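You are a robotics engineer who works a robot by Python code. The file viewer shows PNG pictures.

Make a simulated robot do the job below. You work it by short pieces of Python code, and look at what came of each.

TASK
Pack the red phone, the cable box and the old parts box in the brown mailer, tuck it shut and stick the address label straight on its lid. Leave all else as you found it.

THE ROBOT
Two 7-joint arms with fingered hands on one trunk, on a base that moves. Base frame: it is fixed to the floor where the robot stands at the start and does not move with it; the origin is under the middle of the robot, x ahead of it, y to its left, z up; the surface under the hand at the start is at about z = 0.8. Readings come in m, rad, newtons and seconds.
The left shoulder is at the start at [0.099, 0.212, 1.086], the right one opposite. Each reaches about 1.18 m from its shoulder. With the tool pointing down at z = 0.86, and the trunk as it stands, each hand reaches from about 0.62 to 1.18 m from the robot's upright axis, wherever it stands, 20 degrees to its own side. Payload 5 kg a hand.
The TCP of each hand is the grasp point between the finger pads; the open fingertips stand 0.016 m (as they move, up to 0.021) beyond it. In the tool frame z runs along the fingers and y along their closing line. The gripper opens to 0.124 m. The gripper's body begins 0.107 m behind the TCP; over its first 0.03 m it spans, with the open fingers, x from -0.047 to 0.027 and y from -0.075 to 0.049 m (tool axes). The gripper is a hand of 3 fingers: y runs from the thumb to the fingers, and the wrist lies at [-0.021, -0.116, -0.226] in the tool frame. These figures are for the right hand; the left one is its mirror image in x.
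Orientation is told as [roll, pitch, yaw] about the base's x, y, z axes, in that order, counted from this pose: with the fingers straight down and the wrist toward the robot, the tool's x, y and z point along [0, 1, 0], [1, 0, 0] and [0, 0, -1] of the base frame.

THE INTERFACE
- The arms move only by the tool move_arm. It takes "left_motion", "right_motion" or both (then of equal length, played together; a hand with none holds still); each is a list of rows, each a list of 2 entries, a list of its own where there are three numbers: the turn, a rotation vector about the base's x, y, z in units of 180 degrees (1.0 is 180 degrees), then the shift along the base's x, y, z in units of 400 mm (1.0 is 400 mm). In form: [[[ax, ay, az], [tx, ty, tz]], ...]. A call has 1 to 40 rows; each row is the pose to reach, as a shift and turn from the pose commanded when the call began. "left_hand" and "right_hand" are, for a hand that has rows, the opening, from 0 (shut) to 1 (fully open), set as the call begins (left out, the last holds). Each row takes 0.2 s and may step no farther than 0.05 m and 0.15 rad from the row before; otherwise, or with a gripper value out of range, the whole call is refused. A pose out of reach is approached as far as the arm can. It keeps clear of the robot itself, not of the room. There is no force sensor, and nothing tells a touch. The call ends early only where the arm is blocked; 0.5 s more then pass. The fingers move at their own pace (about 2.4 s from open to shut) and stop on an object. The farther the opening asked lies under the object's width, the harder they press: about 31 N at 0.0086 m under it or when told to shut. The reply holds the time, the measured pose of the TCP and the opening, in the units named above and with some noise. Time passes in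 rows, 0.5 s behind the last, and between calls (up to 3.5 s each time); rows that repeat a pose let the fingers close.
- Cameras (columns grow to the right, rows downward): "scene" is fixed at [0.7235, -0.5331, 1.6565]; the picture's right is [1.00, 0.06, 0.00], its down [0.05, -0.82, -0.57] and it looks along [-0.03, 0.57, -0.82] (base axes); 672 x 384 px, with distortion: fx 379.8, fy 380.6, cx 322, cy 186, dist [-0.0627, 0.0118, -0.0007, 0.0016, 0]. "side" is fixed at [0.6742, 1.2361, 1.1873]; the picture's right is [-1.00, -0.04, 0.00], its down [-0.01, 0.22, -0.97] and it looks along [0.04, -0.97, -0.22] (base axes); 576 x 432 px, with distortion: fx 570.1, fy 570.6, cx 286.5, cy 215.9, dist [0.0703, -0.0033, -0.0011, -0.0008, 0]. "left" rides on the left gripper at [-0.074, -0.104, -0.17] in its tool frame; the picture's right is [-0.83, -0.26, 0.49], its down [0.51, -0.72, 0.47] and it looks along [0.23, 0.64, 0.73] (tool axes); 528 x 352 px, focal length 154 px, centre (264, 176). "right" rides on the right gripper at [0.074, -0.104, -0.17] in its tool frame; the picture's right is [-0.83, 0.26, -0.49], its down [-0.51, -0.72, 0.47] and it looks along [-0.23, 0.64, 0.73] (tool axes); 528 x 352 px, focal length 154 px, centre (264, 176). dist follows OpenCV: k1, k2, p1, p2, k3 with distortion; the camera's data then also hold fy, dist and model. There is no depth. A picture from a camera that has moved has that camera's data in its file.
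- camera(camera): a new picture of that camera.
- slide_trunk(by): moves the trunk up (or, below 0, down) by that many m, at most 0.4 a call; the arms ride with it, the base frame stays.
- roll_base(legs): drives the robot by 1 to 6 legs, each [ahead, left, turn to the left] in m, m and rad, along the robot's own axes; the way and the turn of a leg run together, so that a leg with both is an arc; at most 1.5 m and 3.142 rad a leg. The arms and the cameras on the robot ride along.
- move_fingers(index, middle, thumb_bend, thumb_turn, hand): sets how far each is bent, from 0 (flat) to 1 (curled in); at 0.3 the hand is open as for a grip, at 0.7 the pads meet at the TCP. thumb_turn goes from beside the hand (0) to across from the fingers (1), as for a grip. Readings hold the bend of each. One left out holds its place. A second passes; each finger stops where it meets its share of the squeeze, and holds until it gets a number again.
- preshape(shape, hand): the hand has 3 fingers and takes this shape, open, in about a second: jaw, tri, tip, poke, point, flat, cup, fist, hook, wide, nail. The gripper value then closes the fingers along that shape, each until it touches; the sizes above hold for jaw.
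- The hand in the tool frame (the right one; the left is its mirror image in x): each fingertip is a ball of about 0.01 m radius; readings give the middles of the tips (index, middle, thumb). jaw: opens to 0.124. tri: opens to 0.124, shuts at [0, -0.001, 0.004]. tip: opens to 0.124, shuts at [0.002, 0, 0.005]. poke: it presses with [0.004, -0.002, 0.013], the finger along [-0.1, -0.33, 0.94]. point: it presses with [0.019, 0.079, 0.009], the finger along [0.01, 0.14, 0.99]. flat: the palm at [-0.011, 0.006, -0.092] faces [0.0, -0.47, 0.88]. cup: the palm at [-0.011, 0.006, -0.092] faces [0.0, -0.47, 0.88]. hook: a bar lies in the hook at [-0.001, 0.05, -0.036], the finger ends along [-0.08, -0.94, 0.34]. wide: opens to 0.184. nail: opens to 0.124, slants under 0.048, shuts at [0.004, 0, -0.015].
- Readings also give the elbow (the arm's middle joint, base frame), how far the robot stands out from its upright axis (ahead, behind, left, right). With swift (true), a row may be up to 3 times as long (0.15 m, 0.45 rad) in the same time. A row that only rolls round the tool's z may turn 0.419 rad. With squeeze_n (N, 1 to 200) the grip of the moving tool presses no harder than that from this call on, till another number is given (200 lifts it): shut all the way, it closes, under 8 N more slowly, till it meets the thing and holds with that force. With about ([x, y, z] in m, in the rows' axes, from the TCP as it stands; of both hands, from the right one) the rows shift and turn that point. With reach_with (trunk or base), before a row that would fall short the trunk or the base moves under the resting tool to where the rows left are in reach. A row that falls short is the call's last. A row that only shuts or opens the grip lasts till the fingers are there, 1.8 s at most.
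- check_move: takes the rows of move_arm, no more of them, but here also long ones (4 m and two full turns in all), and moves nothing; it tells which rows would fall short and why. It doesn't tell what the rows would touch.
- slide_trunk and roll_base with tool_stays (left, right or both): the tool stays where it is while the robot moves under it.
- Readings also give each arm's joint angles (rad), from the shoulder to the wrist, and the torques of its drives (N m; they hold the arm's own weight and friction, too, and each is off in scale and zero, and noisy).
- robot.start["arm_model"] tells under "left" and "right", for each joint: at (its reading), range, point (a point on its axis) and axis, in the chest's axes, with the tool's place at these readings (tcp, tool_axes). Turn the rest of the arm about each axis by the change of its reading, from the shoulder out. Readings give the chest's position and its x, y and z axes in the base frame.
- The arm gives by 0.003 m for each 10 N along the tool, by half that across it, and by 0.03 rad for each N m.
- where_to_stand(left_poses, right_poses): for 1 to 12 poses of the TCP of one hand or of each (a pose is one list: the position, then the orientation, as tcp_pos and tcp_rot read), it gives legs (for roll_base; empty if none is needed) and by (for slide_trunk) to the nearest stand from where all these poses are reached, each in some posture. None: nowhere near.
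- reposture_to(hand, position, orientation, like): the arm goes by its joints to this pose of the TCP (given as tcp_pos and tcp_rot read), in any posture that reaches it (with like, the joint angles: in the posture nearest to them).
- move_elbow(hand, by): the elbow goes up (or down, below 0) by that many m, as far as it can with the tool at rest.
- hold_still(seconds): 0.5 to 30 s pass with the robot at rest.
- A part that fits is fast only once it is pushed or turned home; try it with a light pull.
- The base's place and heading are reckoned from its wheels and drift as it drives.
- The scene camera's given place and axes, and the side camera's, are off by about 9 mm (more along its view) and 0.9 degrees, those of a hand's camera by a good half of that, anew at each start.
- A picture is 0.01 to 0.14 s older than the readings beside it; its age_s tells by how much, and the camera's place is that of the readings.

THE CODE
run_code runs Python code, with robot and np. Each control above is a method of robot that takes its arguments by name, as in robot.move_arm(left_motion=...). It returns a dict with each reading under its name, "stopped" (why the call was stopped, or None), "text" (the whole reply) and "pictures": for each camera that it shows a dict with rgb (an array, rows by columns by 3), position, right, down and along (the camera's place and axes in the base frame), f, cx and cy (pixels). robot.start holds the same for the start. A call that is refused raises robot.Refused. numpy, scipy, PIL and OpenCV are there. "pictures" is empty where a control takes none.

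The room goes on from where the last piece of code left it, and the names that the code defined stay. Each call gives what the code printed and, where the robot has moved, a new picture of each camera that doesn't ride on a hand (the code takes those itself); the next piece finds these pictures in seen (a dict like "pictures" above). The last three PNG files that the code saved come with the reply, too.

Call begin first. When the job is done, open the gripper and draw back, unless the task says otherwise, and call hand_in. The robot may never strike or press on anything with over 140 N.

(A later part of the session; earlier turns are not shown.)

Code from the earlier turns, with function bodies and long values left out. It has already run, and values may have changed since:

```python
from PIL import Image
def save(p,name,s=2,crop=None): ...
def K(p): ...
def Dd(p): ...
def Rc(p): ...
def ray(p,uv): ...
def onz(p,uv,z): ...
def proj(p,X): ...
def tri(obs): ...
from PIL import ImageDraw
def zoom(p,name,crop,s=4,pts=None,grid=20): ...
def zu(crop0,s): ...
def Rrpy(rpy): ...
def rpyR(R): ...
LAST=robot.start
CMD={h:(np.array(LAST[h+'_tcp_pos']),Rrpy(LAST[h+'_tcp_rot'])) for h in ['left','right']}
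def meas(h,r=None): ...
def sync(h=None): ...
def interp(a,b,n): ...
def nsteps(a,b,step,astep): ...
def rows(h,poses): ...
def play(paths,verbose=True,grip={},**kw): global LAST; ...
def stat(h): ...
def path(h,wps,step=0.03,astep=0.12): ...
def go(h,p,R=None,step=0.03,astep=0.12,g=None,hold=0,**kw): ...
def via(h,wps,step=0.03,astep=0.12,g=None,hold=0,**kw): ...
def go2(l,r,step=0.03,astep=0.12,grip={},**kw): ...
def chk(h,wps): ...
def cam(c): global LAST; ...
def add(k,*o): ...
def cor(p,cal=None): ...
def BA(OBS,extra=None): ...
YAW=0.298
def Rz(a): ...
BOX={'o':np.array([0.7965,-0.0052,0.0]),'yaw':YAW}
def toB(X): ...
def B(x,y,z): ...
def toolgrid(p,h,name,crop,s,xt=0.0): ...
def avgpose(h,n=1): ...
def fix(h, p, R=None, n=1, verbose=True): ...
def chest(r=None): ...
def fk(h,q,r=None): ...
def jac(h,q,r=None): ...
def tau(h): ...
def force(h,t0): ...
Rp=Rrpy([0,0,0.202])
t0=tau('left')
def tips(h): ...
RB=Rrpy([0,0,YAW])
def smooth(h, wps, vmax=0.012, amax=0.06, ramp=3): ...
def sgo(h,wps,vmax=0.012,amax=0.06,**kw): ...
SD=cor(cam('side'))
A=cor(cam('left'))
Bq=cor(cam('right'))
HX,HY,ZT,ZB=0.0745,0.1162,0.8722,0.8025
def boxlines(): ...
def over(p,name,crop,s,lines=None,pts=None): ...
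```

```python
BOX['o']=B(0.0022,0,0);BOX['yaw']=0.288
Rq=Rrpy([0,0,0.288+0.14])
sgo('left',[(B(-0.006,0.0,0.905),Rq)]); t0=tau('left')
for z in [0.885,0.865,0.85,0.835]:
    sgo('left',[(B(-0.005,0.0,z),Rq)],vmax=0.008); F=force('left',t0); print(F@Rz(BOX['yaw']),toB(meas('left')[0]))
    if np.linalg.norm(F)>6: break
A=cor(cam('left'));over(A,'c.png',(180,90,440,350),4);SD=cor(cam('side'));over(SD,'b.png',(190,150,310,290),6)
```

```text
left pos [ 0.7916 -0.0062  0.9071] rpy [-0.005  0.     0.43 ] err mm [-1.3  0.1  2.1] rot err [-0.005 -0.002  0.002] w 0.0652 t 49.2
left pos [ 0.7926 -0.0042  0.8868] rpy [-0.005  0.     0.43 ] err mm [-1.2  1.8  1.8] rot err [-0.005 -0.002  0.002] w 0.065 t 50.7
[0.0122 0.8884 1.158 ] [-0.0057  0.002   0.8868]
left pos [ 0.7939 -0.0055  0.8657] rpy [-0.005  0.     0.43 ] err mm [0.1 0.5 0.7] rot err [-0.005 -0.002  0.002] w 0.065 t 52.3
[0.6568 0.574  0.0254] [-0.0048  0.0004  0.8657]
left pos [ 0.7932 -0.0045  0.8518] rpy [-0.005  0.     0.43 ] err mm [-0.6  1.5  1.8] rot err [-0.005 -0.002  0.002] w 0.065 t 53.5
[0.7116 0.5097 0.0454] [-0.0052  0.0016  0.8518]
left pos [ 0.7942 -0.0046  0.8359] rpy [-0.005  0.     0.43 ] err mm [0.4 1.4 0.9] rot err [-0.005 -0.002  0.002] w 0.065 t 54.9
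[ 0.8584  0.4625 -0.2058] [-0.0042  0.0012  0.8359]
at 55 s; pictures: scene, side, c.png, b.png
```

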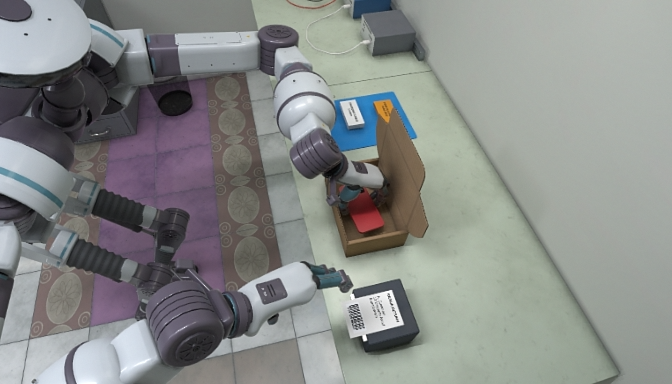

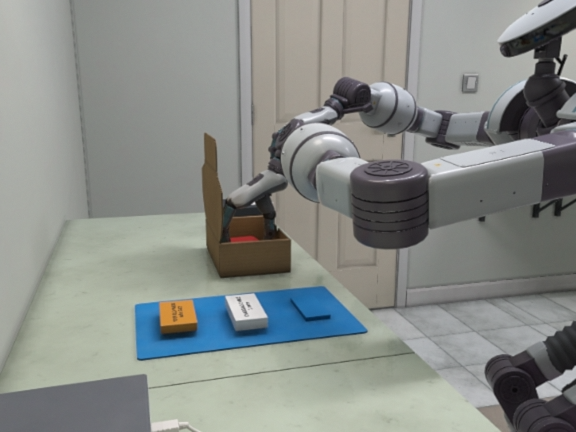

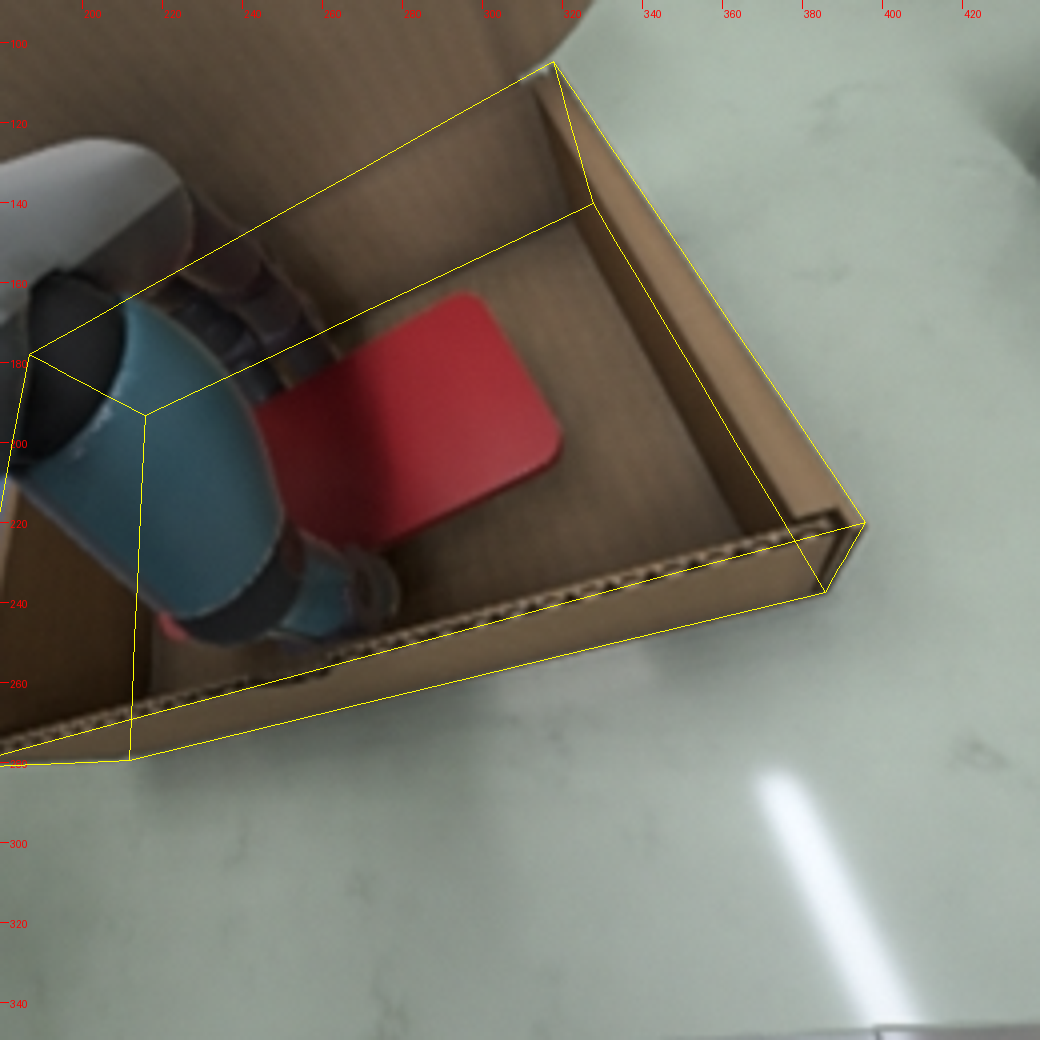

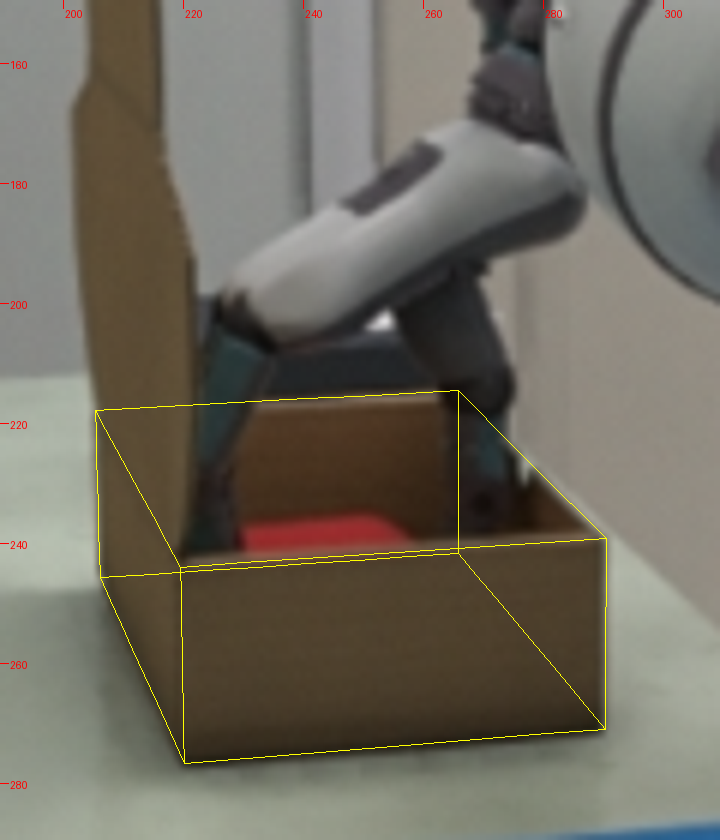

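```python
for z in [0.826,0.822,0.820,0.818,0.8165,0.815]:
    go('left',B(-0.004,0.0,z),Rq,step=0.004); F=force('left',t0); print(F@Rz(BOX['yaw']),toB(meas('left')[0]))
    if F[2]>1.5: break
go('left',CMD['left'][0],g=0.073/0.124,hold=2); print(force('left',t0),LAST['left_fingertips'])
A=cor(cam('left'));over(A,'c.png',(180,90,440,350),4,lines=[])
```

```text
left pos [ 0.7932 -0.0041  0.8268] rpy [-0.005  0.     0.43 ] err mm [-1.6  1.6  0.8] rot err [-0.005 -0.002  0.002] w 0.065 t 55.8
[ 1.1108  0.251  -0.3438] [-0.0051  0.002   0.8268]
left pos [ 0.794  -0.0045  0.8241] rpy [-0.005  0.     0.43 ] err mm [-0.8  1.2  2.1] rot err [-0.005 -0.002  0.002] w 0.065 t 56.3
[ 1.1558  0.3433 -0.7259] [-0.0044  0.0014  0.8241]
left pos [ 0.7933 -0.0042  0.8228] rpy [-0.005  0.     0.43 ] err mm [-1.5  1.5  2.8] rot err [-0.005 -0.002  0.002] w 0.065 t 56.8
[ 1.3775  0.5011 -0.8183] [-0.005   0.0018  0.8228]
left pos [ 0.7928 -0.0058  0.8216] rpy [-0.005  0.     0.43 ] err mm [-2.  -0.1  3.6] rot err [-0.005 -0.002  0.002] w 0.065 t 57.4
[ 1.3373  0.1968 -0.4547] [-0.0059  0.0005  0.8216]
left pos [ 0.7947 -0.0055  0.8193] rpy [-0.005 -0.002  0.43 ] err mm [-0.1  0.2  2.8] rot err [-0.004 -0.004  0.002] w 0.065 t 57.9
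[1.1161 0.0765 0.4003] [-0.004   0.0002  0.8193]
left pos [ 0.7946 -0.0053  0.8191] rpy [-0.006 -0.001  0.428] err mm [-0.2  0.4  4.1] rot err [-0.005 -0.003 -0.   ] w 0.065 t 58.4
[ 0.6537 -1.3851  5.2936] [-0.0041  0.0004  0.8191]
left pos [ 0.7943 -0.005   0.819 ] rpy [-0.006 -0.003  0.428] err mm [-0.5  0.7  4. ] rot err [-0.004 -0.005 -0.   ] w 0.0713 t 60.4
[-0.1522  0.4602  4.652 ] [[-0.0082, 0.0438, 0.005], [0.0144, 0.0452, 0.0052], [0.0008, -0.0461, 0.0042]]
at 60 s; pictures: scene, side, c.png
```

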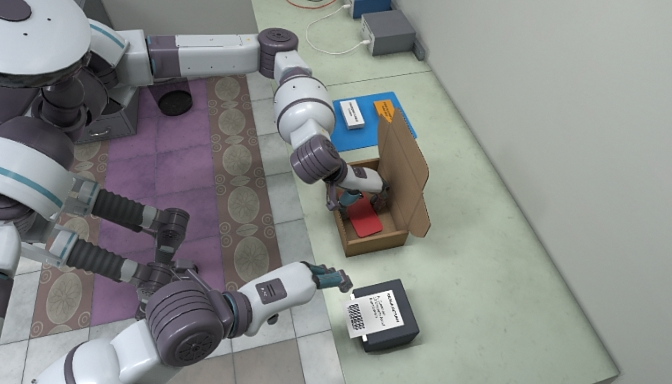

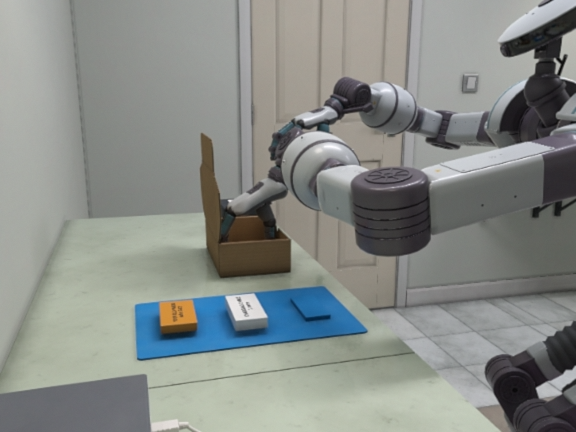

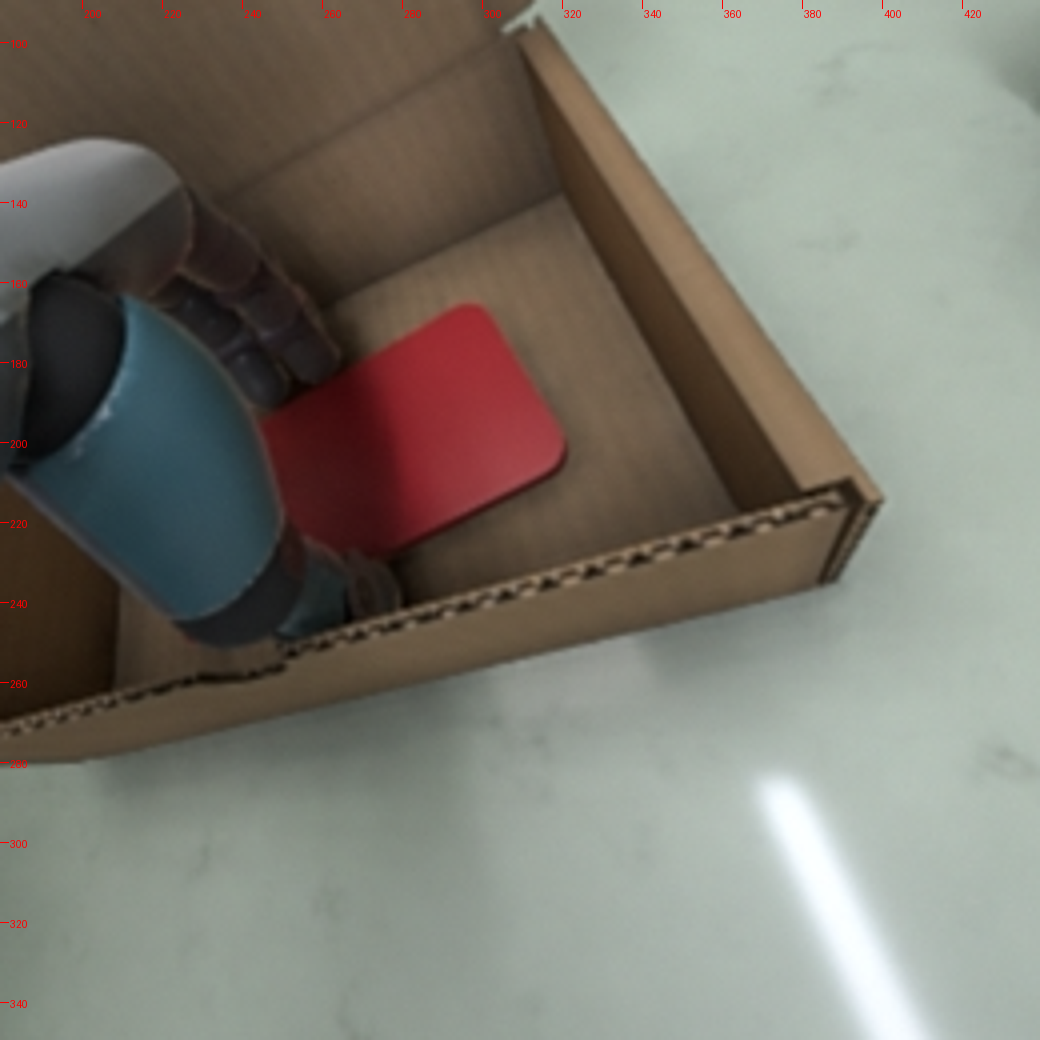

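```python
go('left',B(-0.005,0.0,0.828),Rq,step=0.004); print(force('left',t0))
go('left',CMD['left'][0],g=0.05/0.124,hold=1)
sgo('left',[(B(-0.007,0,0.90),Rq),(B(-0.04,0.0,0.93),Rq)],vmax=0.015)
sgo('left',[(B(-0.06,0.2,0.93),RB),(B(0.06,0.38,0.93),RB)],vmax=0.03,grip={'left':0.6})
A5=cam('left');SD5=cam('side');SC5=cam('scene')
over(cor(SC5),'a.png',(310,85,440,270),6);over(cor(SD5),'b.png',(140,120,310,350),4.5);zoom(A5,'c.png',(240,80,420,260),5)
```

```text
left pos [ 0.7922 -0.0045  0.8312] rpy [-0.004 -0.003  0.43 ] err mm [-1.6  1.5  3.2] rot err [-0.002 -0.004  0.002] w 0.0711 t 61.6
[1.0977 0.6551 2.3192]
left pos [ 0.792  -0.0045  0.8307] rpy [-0.004 -0.002  0.43 ] err mm [-1.8  1.5  2.7] rot err [-0.003 -0.003  0.002] w 0.0498 t 63.0
left pos [ 0.7573 -0.0168  0.9326] rpy [-0.004 -0.002  0.43 ] err mm [-3.  -0.9  2.6] rot err [-0.003 -0.003  0.002] w 0.0497 t 65.7
left pos [0.7471 0.3778 0.9297] rpy [-0.008  0.     0.296] err mm [-1.1  1.  -0.3] rot err [-0.008 -0.002 -0.002] w 0.0736 t 69.6
at 70 s; pictures: scene, side, a.png, b.png, c.png
```

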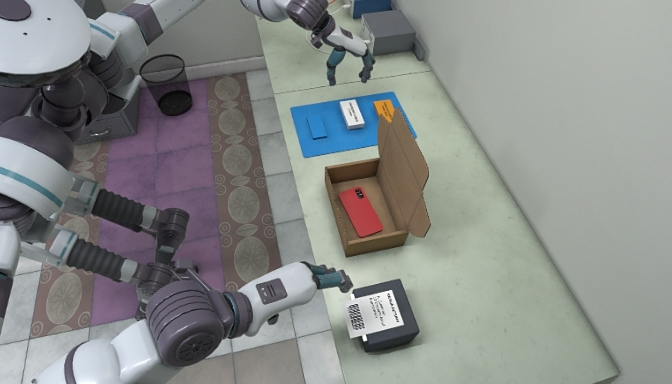

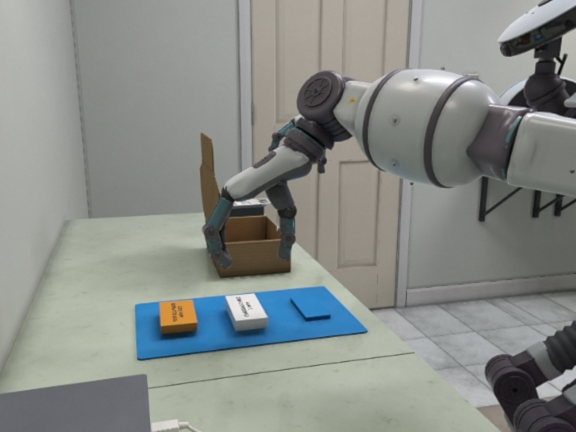

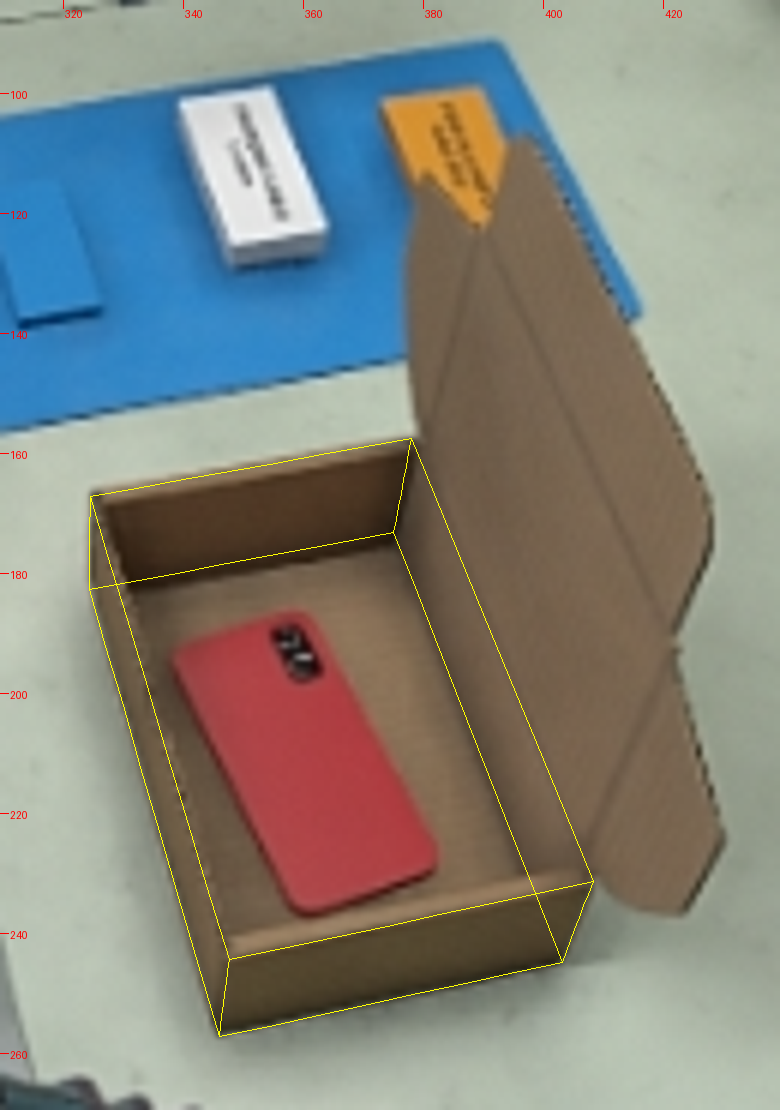

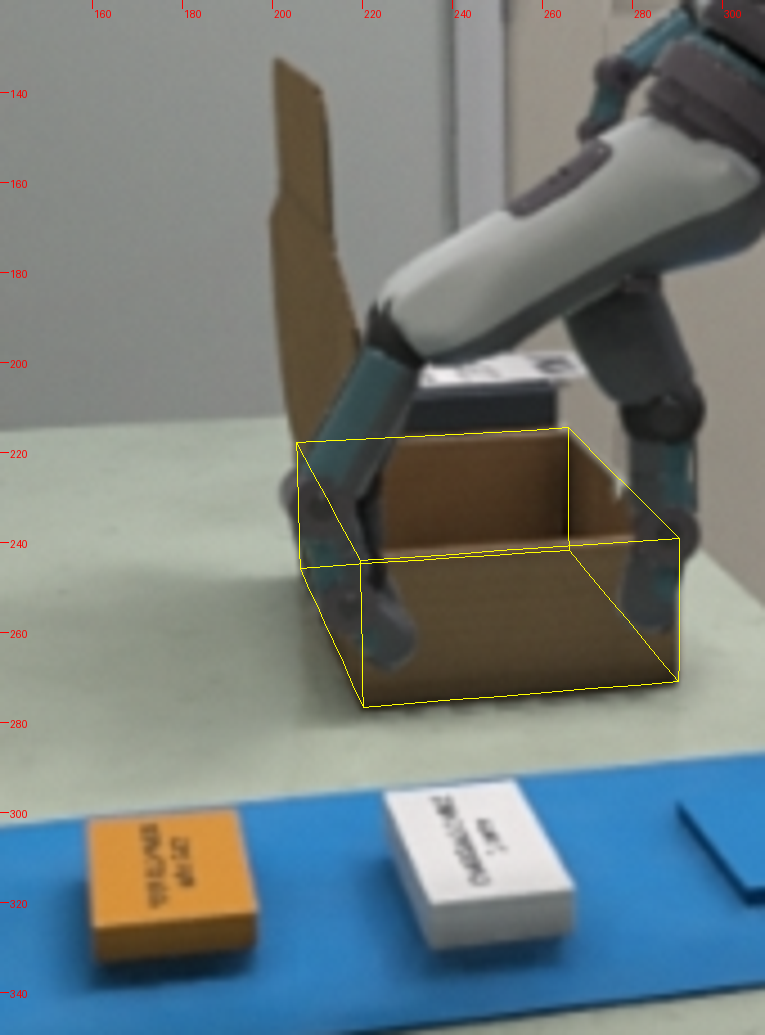

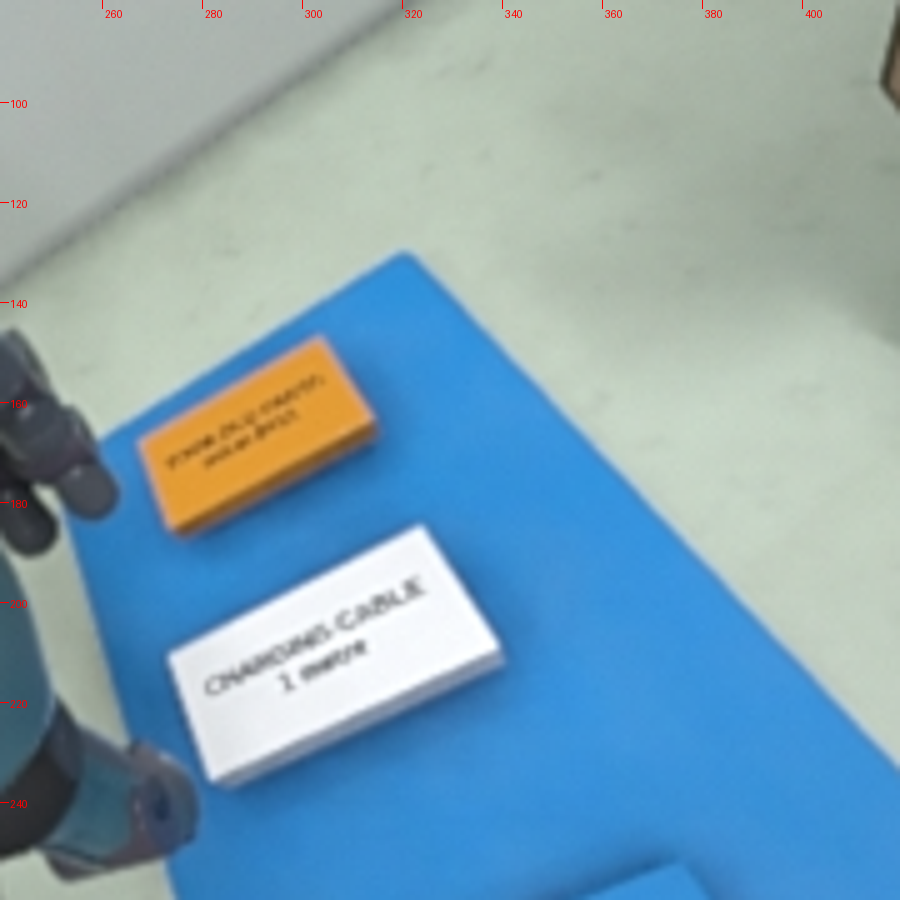

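```python
fa=zu((240,80),5);fs=zu((140,120),4.5);fc=zu((310,85),6)
a,sd_,sc_=cor(A5),cor(SD5),cor(SC5)
def quad(ob):
    Q=[]
    for o in ob:
        X,e=tri(o);Q.append(X);print(X,e)
    Q=np.array(Q);c=Q.mean(0);d=(Q[0]+Q[1]-Q[2]-Q[3])/2
    print('centre',c,'yaw',np.arctan2(-d[0],d[1]),np.linalg.norm(d),np.linalg.norm((Q[1]+Q[2]-Q[0]-Q[3])/2)); return c,np.arctan2(-d[0],d[1])
cw,yw=quad([[(a,fa(212,781)),(sd_,fs(575,887)),(sc_,fc(179,96))],[(a,fa(166,655)),(sd_,fs(428,906)),(sc_,fc(272,86))],[(a,fa(423,522)),(sd_,fs(383,791)),(sc_,fc(328,231))],[(a,fa(501,647)),(sd_,fs(515,779)),(sc_,fc(227,245))]])
co,yo=quad([[(a,fa(171,528)),(sd_,fs(258,910))],[(a,fa(136,440)),(sd_,fs(94,929))],[(a,fa(324,333)),(sd_,fs(86,818))],[(a,fa(378,419)),(sd_,fs(237,807))]])
Rw=Rrpy([0,0,yw])
OFF=np.array([0.001,-0.0015,-0.002])
go('left',np.r_[cw[:2],0.87]+OFF,Rw,g=0.075/0.124)
go('left',np.r_[cw[:2],0.8225]+OFF,Rw,step=0.01)
SD=cor(cam('side'));zoom(SD,'b.png',(180,240,310,350),7,pts=tips('left'))
```

```text
[0.7245 0.3921 0.8312] [[-0.5, -0.0], [-0.2, -0.3], [-0.1, 0.3]]
[0.7745 0.4075 0.8294] [[0.2, 0.0], [-0.2, 0.0], [-0.0, -0.1]]
[0.8046 0.3004 0.8295] [[0.5, 0.3], [-0.2, 0.1], [0.2, -0.3]]
[0.7539 0.2867 0.8298] [[0.5, 0.4], [0.2, 0.1], [0.4, -0.2]]
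centre [0.7644 0.3467 0.83  ] yaw 0.2735500517223619 0.11035496710273922 0.052416407422183606
[0.8339 0.4044 0.8257] [[-0.0, -0.0], [0.0, -0.0]]
[0.8874 0.4206 0.8255] [[0.0, 0.2], [-0.2, -0.2]]
[0.9137 0.3226 0.8255] [[-0.1, -0.3], [0.3, 0.2]]
[0.8592 0.3084 0.8252] [[-0.1, -0.2], [0.2, 0.1]]
centre [0.8735 0.364  0.8255] yaw 0.26032072062334427 0.10038596886528535 0.05612917765023052
left pos [0.7646 0.3469 0.8708] rpy [-0.006  0.004  0.277] err mm [-0.8  1.7  2.8] rot err [-0.007  0.002  0.003] w 0.0736 t 70.8
left pos [0.7614 0.3457 0.824 ] rpy [-0.006  0.003  0.277] err mm [-4.   0.5  3.5] rot err [-0.007  0.001  0.003] w 0.0736 t 72.2
at 72 s; pictures: scene, side, b.png
```

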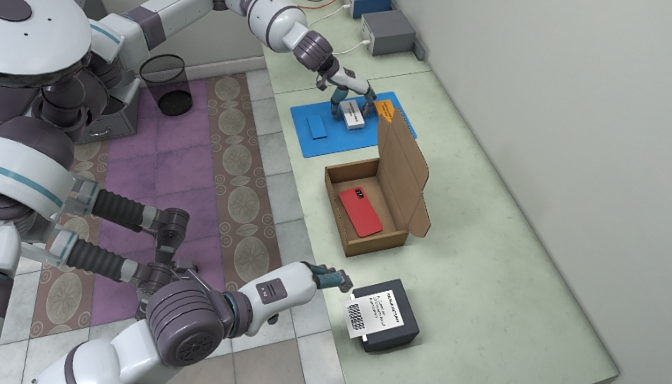

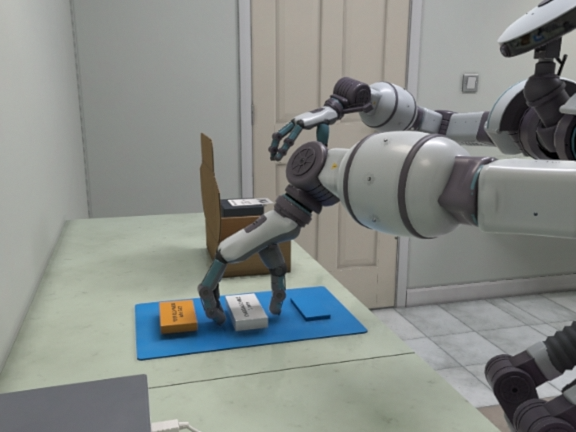

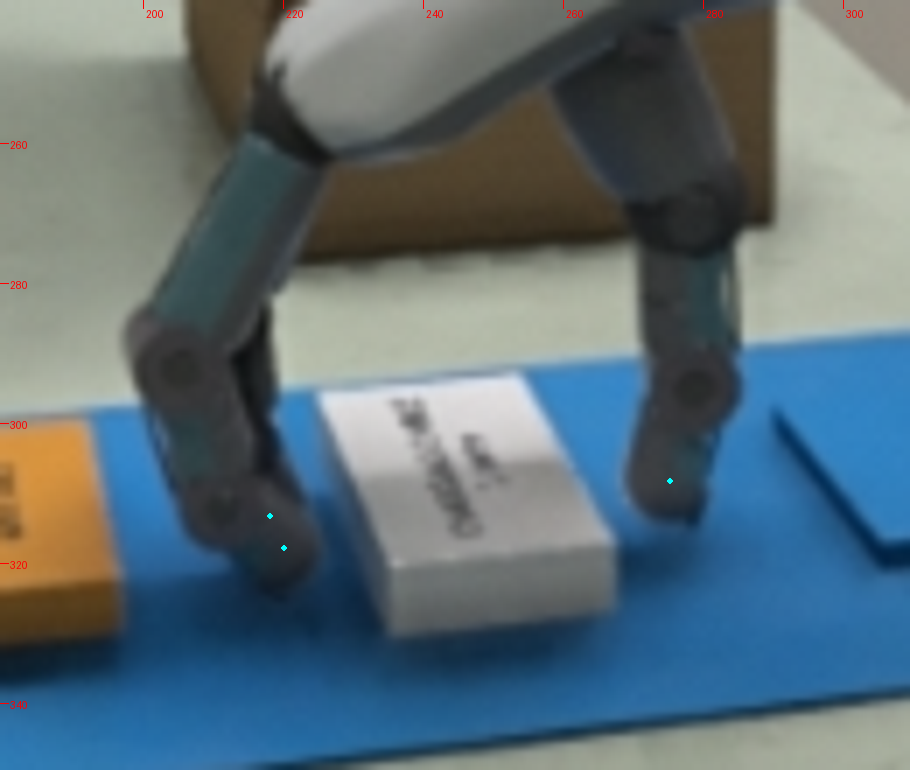

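```python
go('left',CMD['left'][0]+[0.003,0.0005,0.003],step=0.004)
go('left',CMD['left'][0],g=0.0,squeeze_n=6,hold=4); print(LAST['left_fingertips']); gw=meas('left')[0]
sgo('left',[(CMD['left'][0]+[0,0,0.03],None)],vmax=0.006); print(LAST['left_fingertips'])
SD=cor(cam('side'));zoom(SD,'b.png',(180,230,310,350),7,pts=tips('left'))
```

```text
left pos [0.7663 0.3464 0.8264] rpy [-0.006  0.004  0.276] err mm [-2.1  0.7  2.9] rot err [-0.007  0.002  0.002] w 0.0736 t 72.9
left pos [0.7662 0.3468 0.8264] rpy [-0.006  0.003  0.277] err mm [-2.2  1.1  2.9] rot err [-0.007  0.001  0.003] w 0.0475 t 75.2
[[-0.0072, 0.0312, 0.0052], [0.0156, 0.0323, 0.0046], [-0.0005, -0.0365, 0.0025]]
left pos [0.7663 0.3479 0.8544] rpy [-0.006  0.003  0.276] err mm [-2.1  2.2  0.9] rot err [-0.007  0.001  0.002] w 0.0475 t 77.0
[[-0.0072, 0.0312, 0.0052], [0.0156, 0.0323, 0.0046], [-0.0005, -0.0365, 0.0025]]
at 77 s; pictures: scene, side, b.png
```

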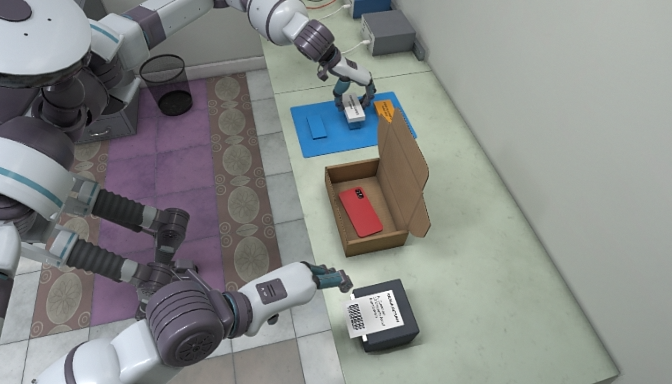

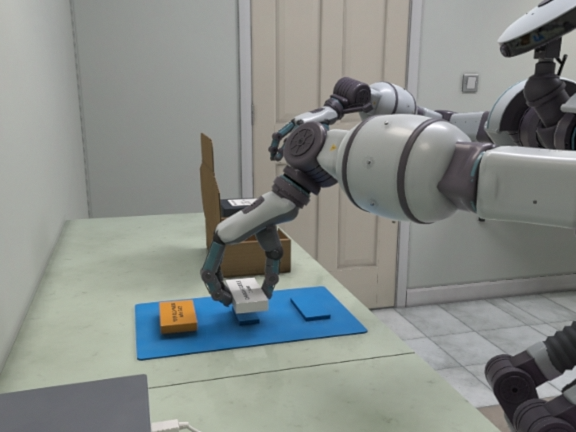

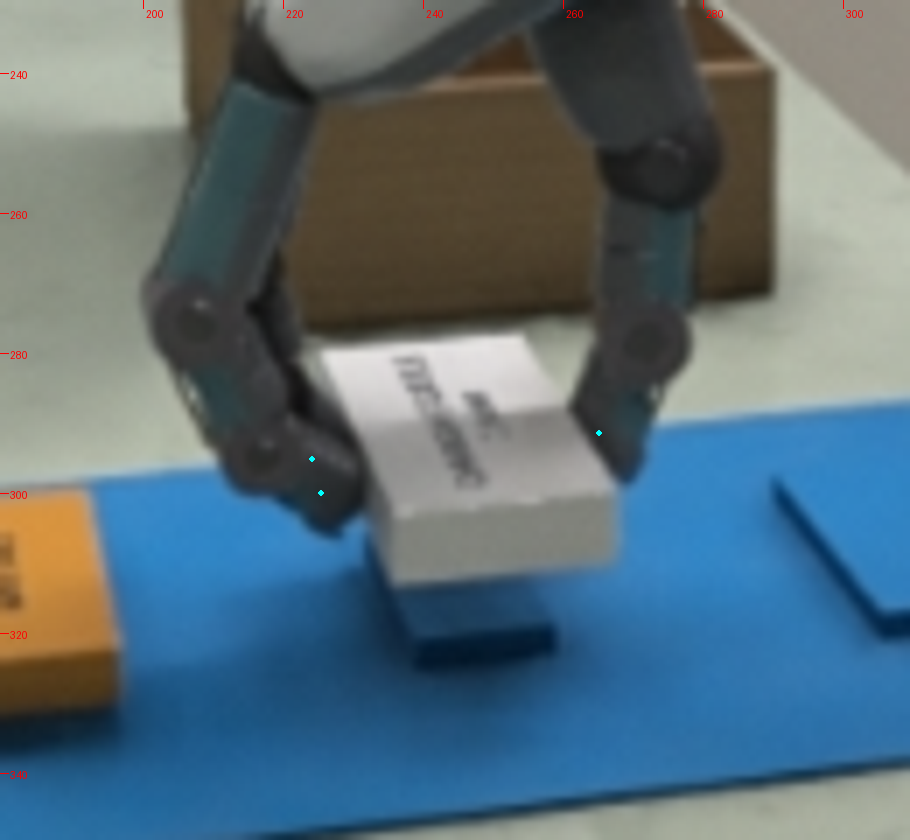

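```python
def down_to_touch(h,xy,zs,R,thr=1.5):
    t0=tau(h)
    for z in zs:
        go(h,np.r_[xy[:2],z],R,step=0.004,verbose=False); F=force(h,t0); print(z,F@Rz(BOX['yaw']),toB(meas(h)[0]))
        if F[2]>thr: return True
    return False
Rq=Rrpy([0,0,0.288+0.1])
sgo('left',[(np.r_[CMD['left'][0][:2],0.91],None),(B(-0.03,0.2,0.91),Rq),(B(-0.03,-0.008,0.91),Rq),(B(-0.004,-0.008,0.90),Rq)],vmax=0.018)
sgo('left',[(B(-0.004,-0.008,0.833),Rq)],vmax=0.01)
down_to_touch('left',B(-0.004,-0.008,0),[0.829,0.827,0.8255,0.824,0.8225,0.821],Rq)
A=cor(cam('left'));over(A,'c.png',(180,90,440,350),4,lines=[])
```

```text
left pos [ 0.7969 -0.0122  0.9019] rpy [-0.01   0.001  0.383] err mm [-0.1  1.2  1.9] rot err [-0.01  -0.003 -0.005] w 0.0475 t 83.5
left pos [ 0.796  -0.0127  0.8355] rpy [-0.011 -0.001  0.383] err mm [-1.   0.7  2.5] rot err [-0.01  -0.005 -0.005] w 0.0464 t 85.9
0.829 [ 0.0208 -0.2164  0.0847] [-0.0062 -0.007   0.8304]
0.827 [-0.3761  0.2822  0.1861] [-0.0063 -0.0069  0.8283]
0.8255 [0.058  0.1638 1.0066] [-0.0064 -0.0083  0.8268]
0.824 [0.3507 0.3649 4.1747] [-0.0064 -0.0084  0.8265]
at 88 s; pictures: scene, side, c.png
```

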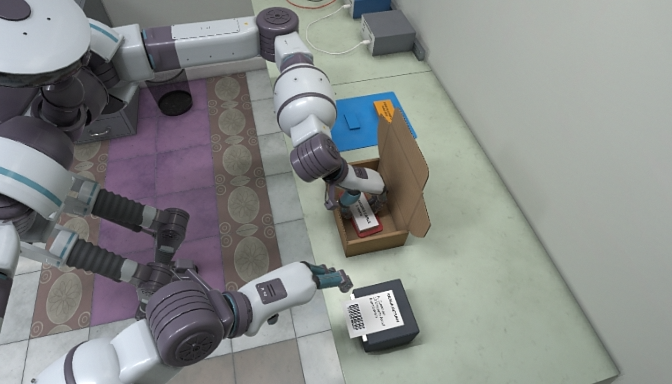

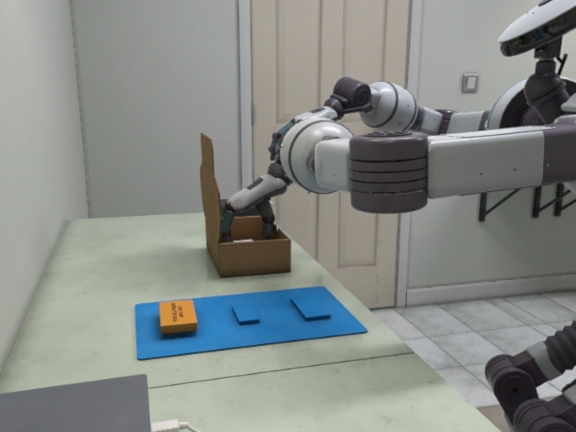

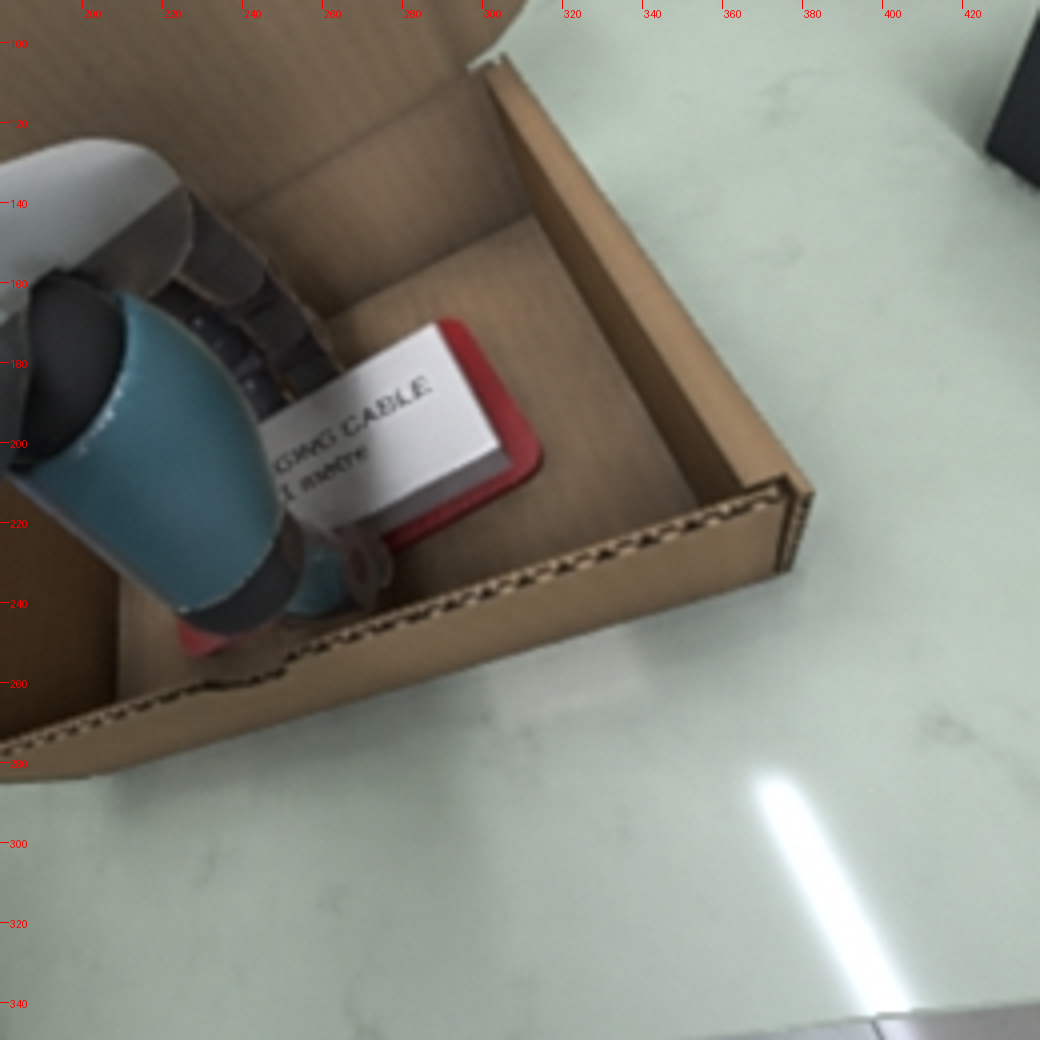

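```python
go('left',B(-0.004,-0.008,0.8252),Rq,g=0.061/0.124,hold=2)
sgo('left',[(B(-0.005,-0.008,0.90),Rq),(B(-0.04,0.0,0.92),Rq)],vmax=0.012)
Ro=Rrpy([0,0,yo])
sgo('left',[(B(-0.04,0.27,0.92),RB),(B(0.05,0.33,0.91),Ro),(np.r_[co[:2],0.88]+OFF,Ro)],vmax=0.03,grip={'left':0.08/0.124})
sgo('left',[(np.r_[co[:2],0.824]+OFF+[0.002,0,0],Ro)],vmax=0.01)
print(co)
SD=cor(cam('side'));zoom(SD,'b.png',(120,240,250,350),7,pts=tips('left'))
over(cor(cam('scene')),'a.png',(310,85,440,270),6)
```

```text
left pos [ 0.7963 -0.0117  0.8266] rpy [-0.009 -0.003  0.384] err mm [-0.7  1.7  1.4] rot err [-0.007 -0.006 -0.004] w 0.0608 t 89.1
left pos [ 0.7578 -0.0157  0.9214] rpy [-0.001  0.002  0.384] err mm [-2.5  0.2  1.4] rot err [-0.002  0.001 -0.004] w 0.0609 t 92.2
left pos [0.8735 0.365  0.8824] rpy [-0.006  0.     0.261] err mm [-1.   2.5  4.4] rot err [-0.006 -0.002  0.001] w 0.0803 t 96.9
left pos [0.8756 0.3635 0.8243] rpy [-0.006 -0.002  0.261] err mm [-0.9  1.   2.3] rot err [-0.005 -0.003  0.001] w 0.0803 t 99.1
[0.8735 0.364  0.8255]
at 99 s; pictures: scene, side, b.png, a.png
```

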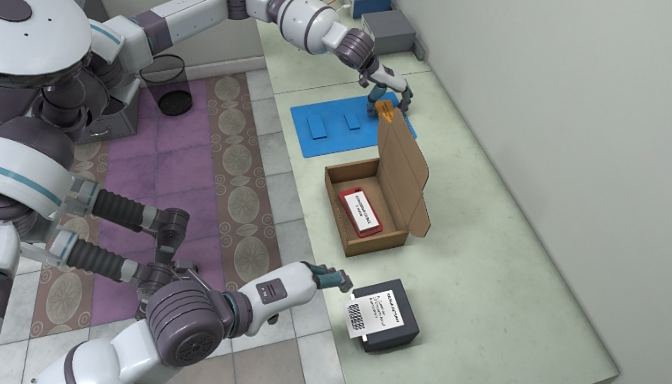

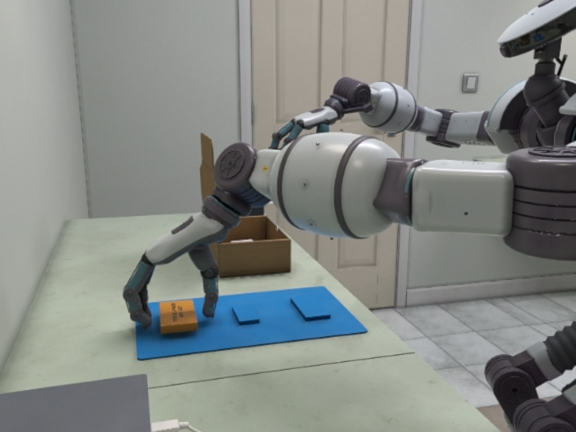

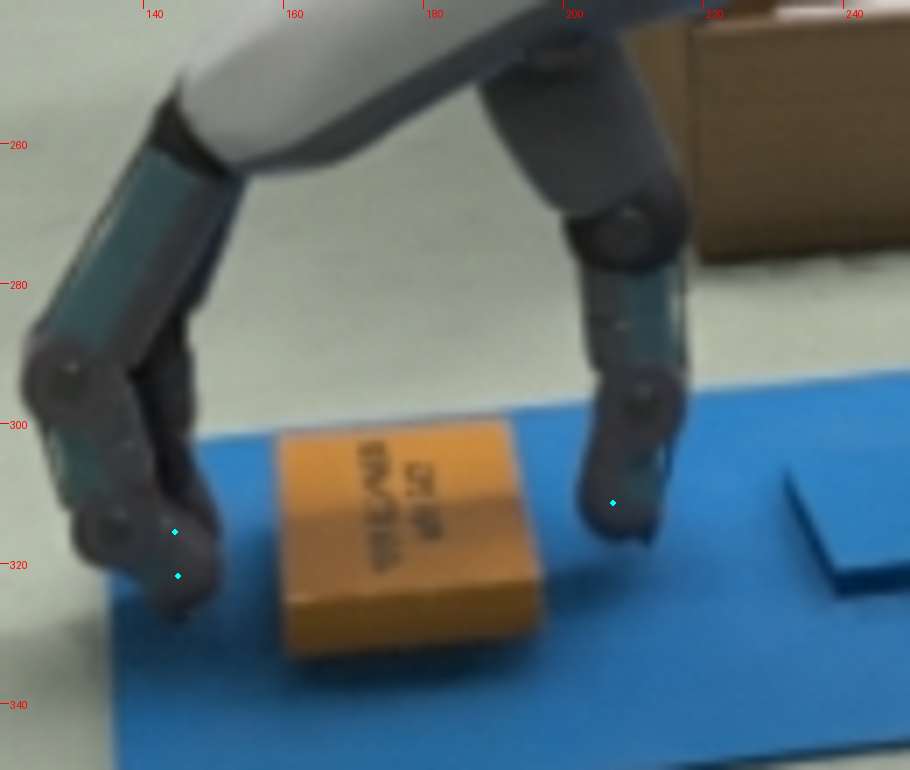

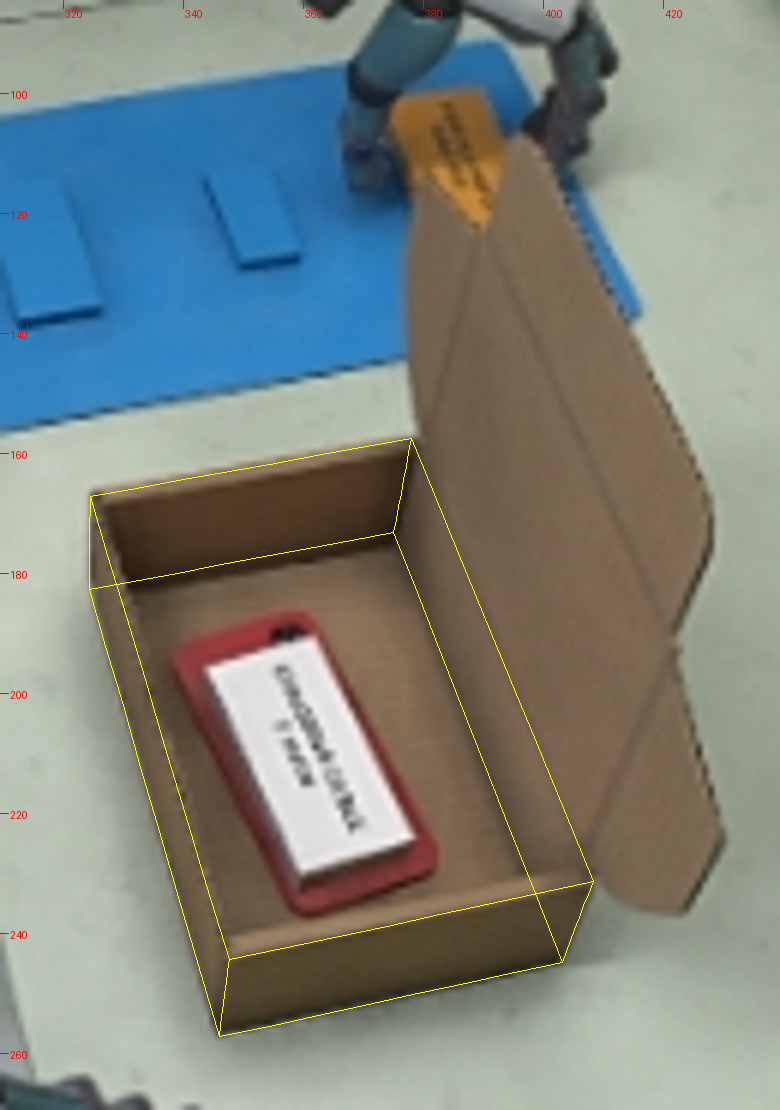

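```python
go('left',CMD['left'][0]+[-0.001,0.0,-0.002],step=0.004)
go('left',CMD['left'][0],g=0.0,squeeze_n=6,hold=4); print(LAST['left_fingertips']); gw=meas('left')[0]
sgo('left',[(CMD['left'][0]+[0,0,0.03],None)],vmax=0.006); print(LAST['left_fingertips'])
SD=cor(cam('side'));zoom(SD,'b.png',(120,230,250,350),7,pts=tips('left'))
```

```text
left pos [0.8752 0.3635 0.8228] rpy [-0.006 -0.002  0.261] err mm [-0.3  1.   2.8] rot err [-0.005 -0.003  0.001] w 0.0803 t 99.7
left pos [0.8752 0.3635 0.8231] rpy [-0.004 -0.002  0.261] err mm [-0.3  1.   3.1] rot err [-0.003 -0.003  0.001] w 0.0502 t 101.8
[[-0.0075, 0.0329, 0.0048], [0.0168, 0.0327, 0.0048], [-0.0001, -0.0391, 0.0042]]
left pos [0.8741 0.3631 0.8516] rpy [-0.006 -0.002  0.261] err mm [-1.4  0.6  1.6] rot err [-0.005 -0.003  0.001] w 0.0503 t 103.6
[[-0.0075, 0.0329, 0.0048], [0.0168, 0.0327, 0.0048], [-0.0001, -0.0391, 0.0042]]
at 104 s; pictures: scene, side, b.png
```

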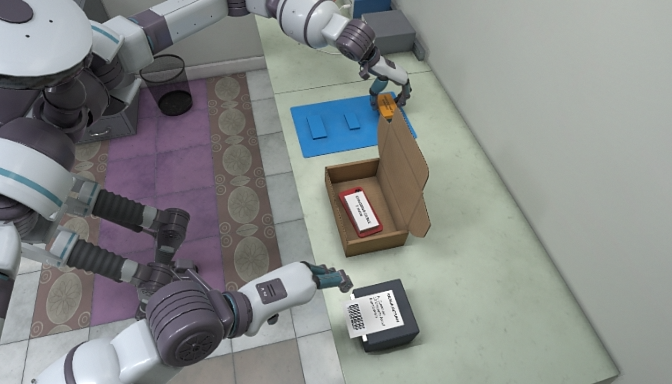

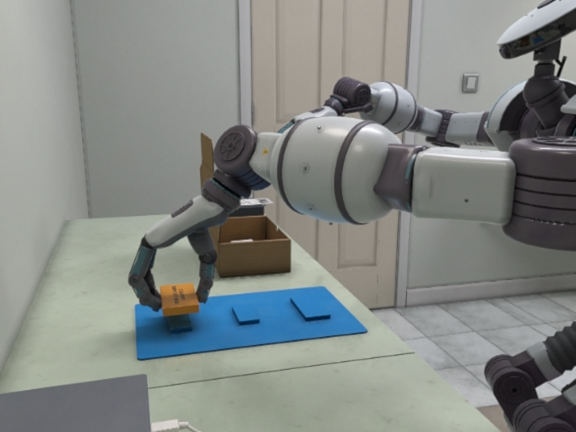

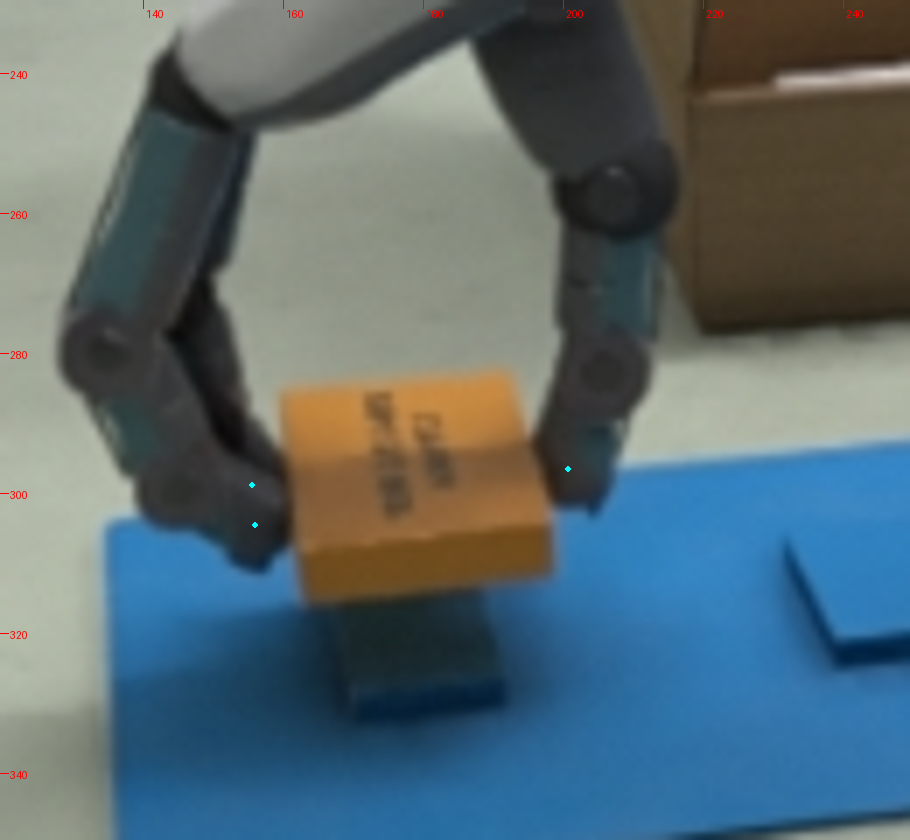

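```python
sgo('left',[(np.r_[CMD['left'][0][:2],0.90],None),(B(0.0,0.32,0.91),RB),(B(-0.03,0.2,0.91),Rq),(B(-0.03,-0.008,0.91),Rq),(B(-0.004,-0.008,0.90),Rq)],vmax=0.018)
sgo('left',[(B(-0.003,-0.008,0.848),Rq)],vmax=0.01)
down_to_touch('left',B(-0.003,-0.008,0),[0.844,0.842,0.8405,0.839,0.8375,0.836],Rq)
A=cor(cam('left'));over(A,'c.png',(180,90,440,350),4,lines=[])
```

```text
left pos [ 0.7957 -0.0127  0.9011] rpy [-0.003  0.     0.386] err mm [-1.3  0.7  1.1] rot err [-0.003 -0.001 -0.002] w 0.0494 t 111.1
left pos [ 0.796  -0.0104  0.8496] rpy [-0.003  0.     0.386] err mm [-2.   2.7  1.6] rot err [-0.003 -0.001 -0.002] w 0.0494 t 113.3
0.844 [-0.9682  0.1233  1.0717] [-0.005  -0.0041  0.846 ]
0.842 [ 0.0104 -0.2023 -0.1697] [-0.0051 -0.0069  0.8435]
0.8405 [-0.2281  0.1021  0.2918] [-0.0046 -0.0044  0.8407]
0.839 [-0.1774  0.2586  1.401 ] [-0.0052 -0.0048  0.8424]
0.8375 [-0.5366  0.7259  2.1672] [-0.0045 -0.0059  0.8405]
at 116 s; pictures: scene, side, c.png
```

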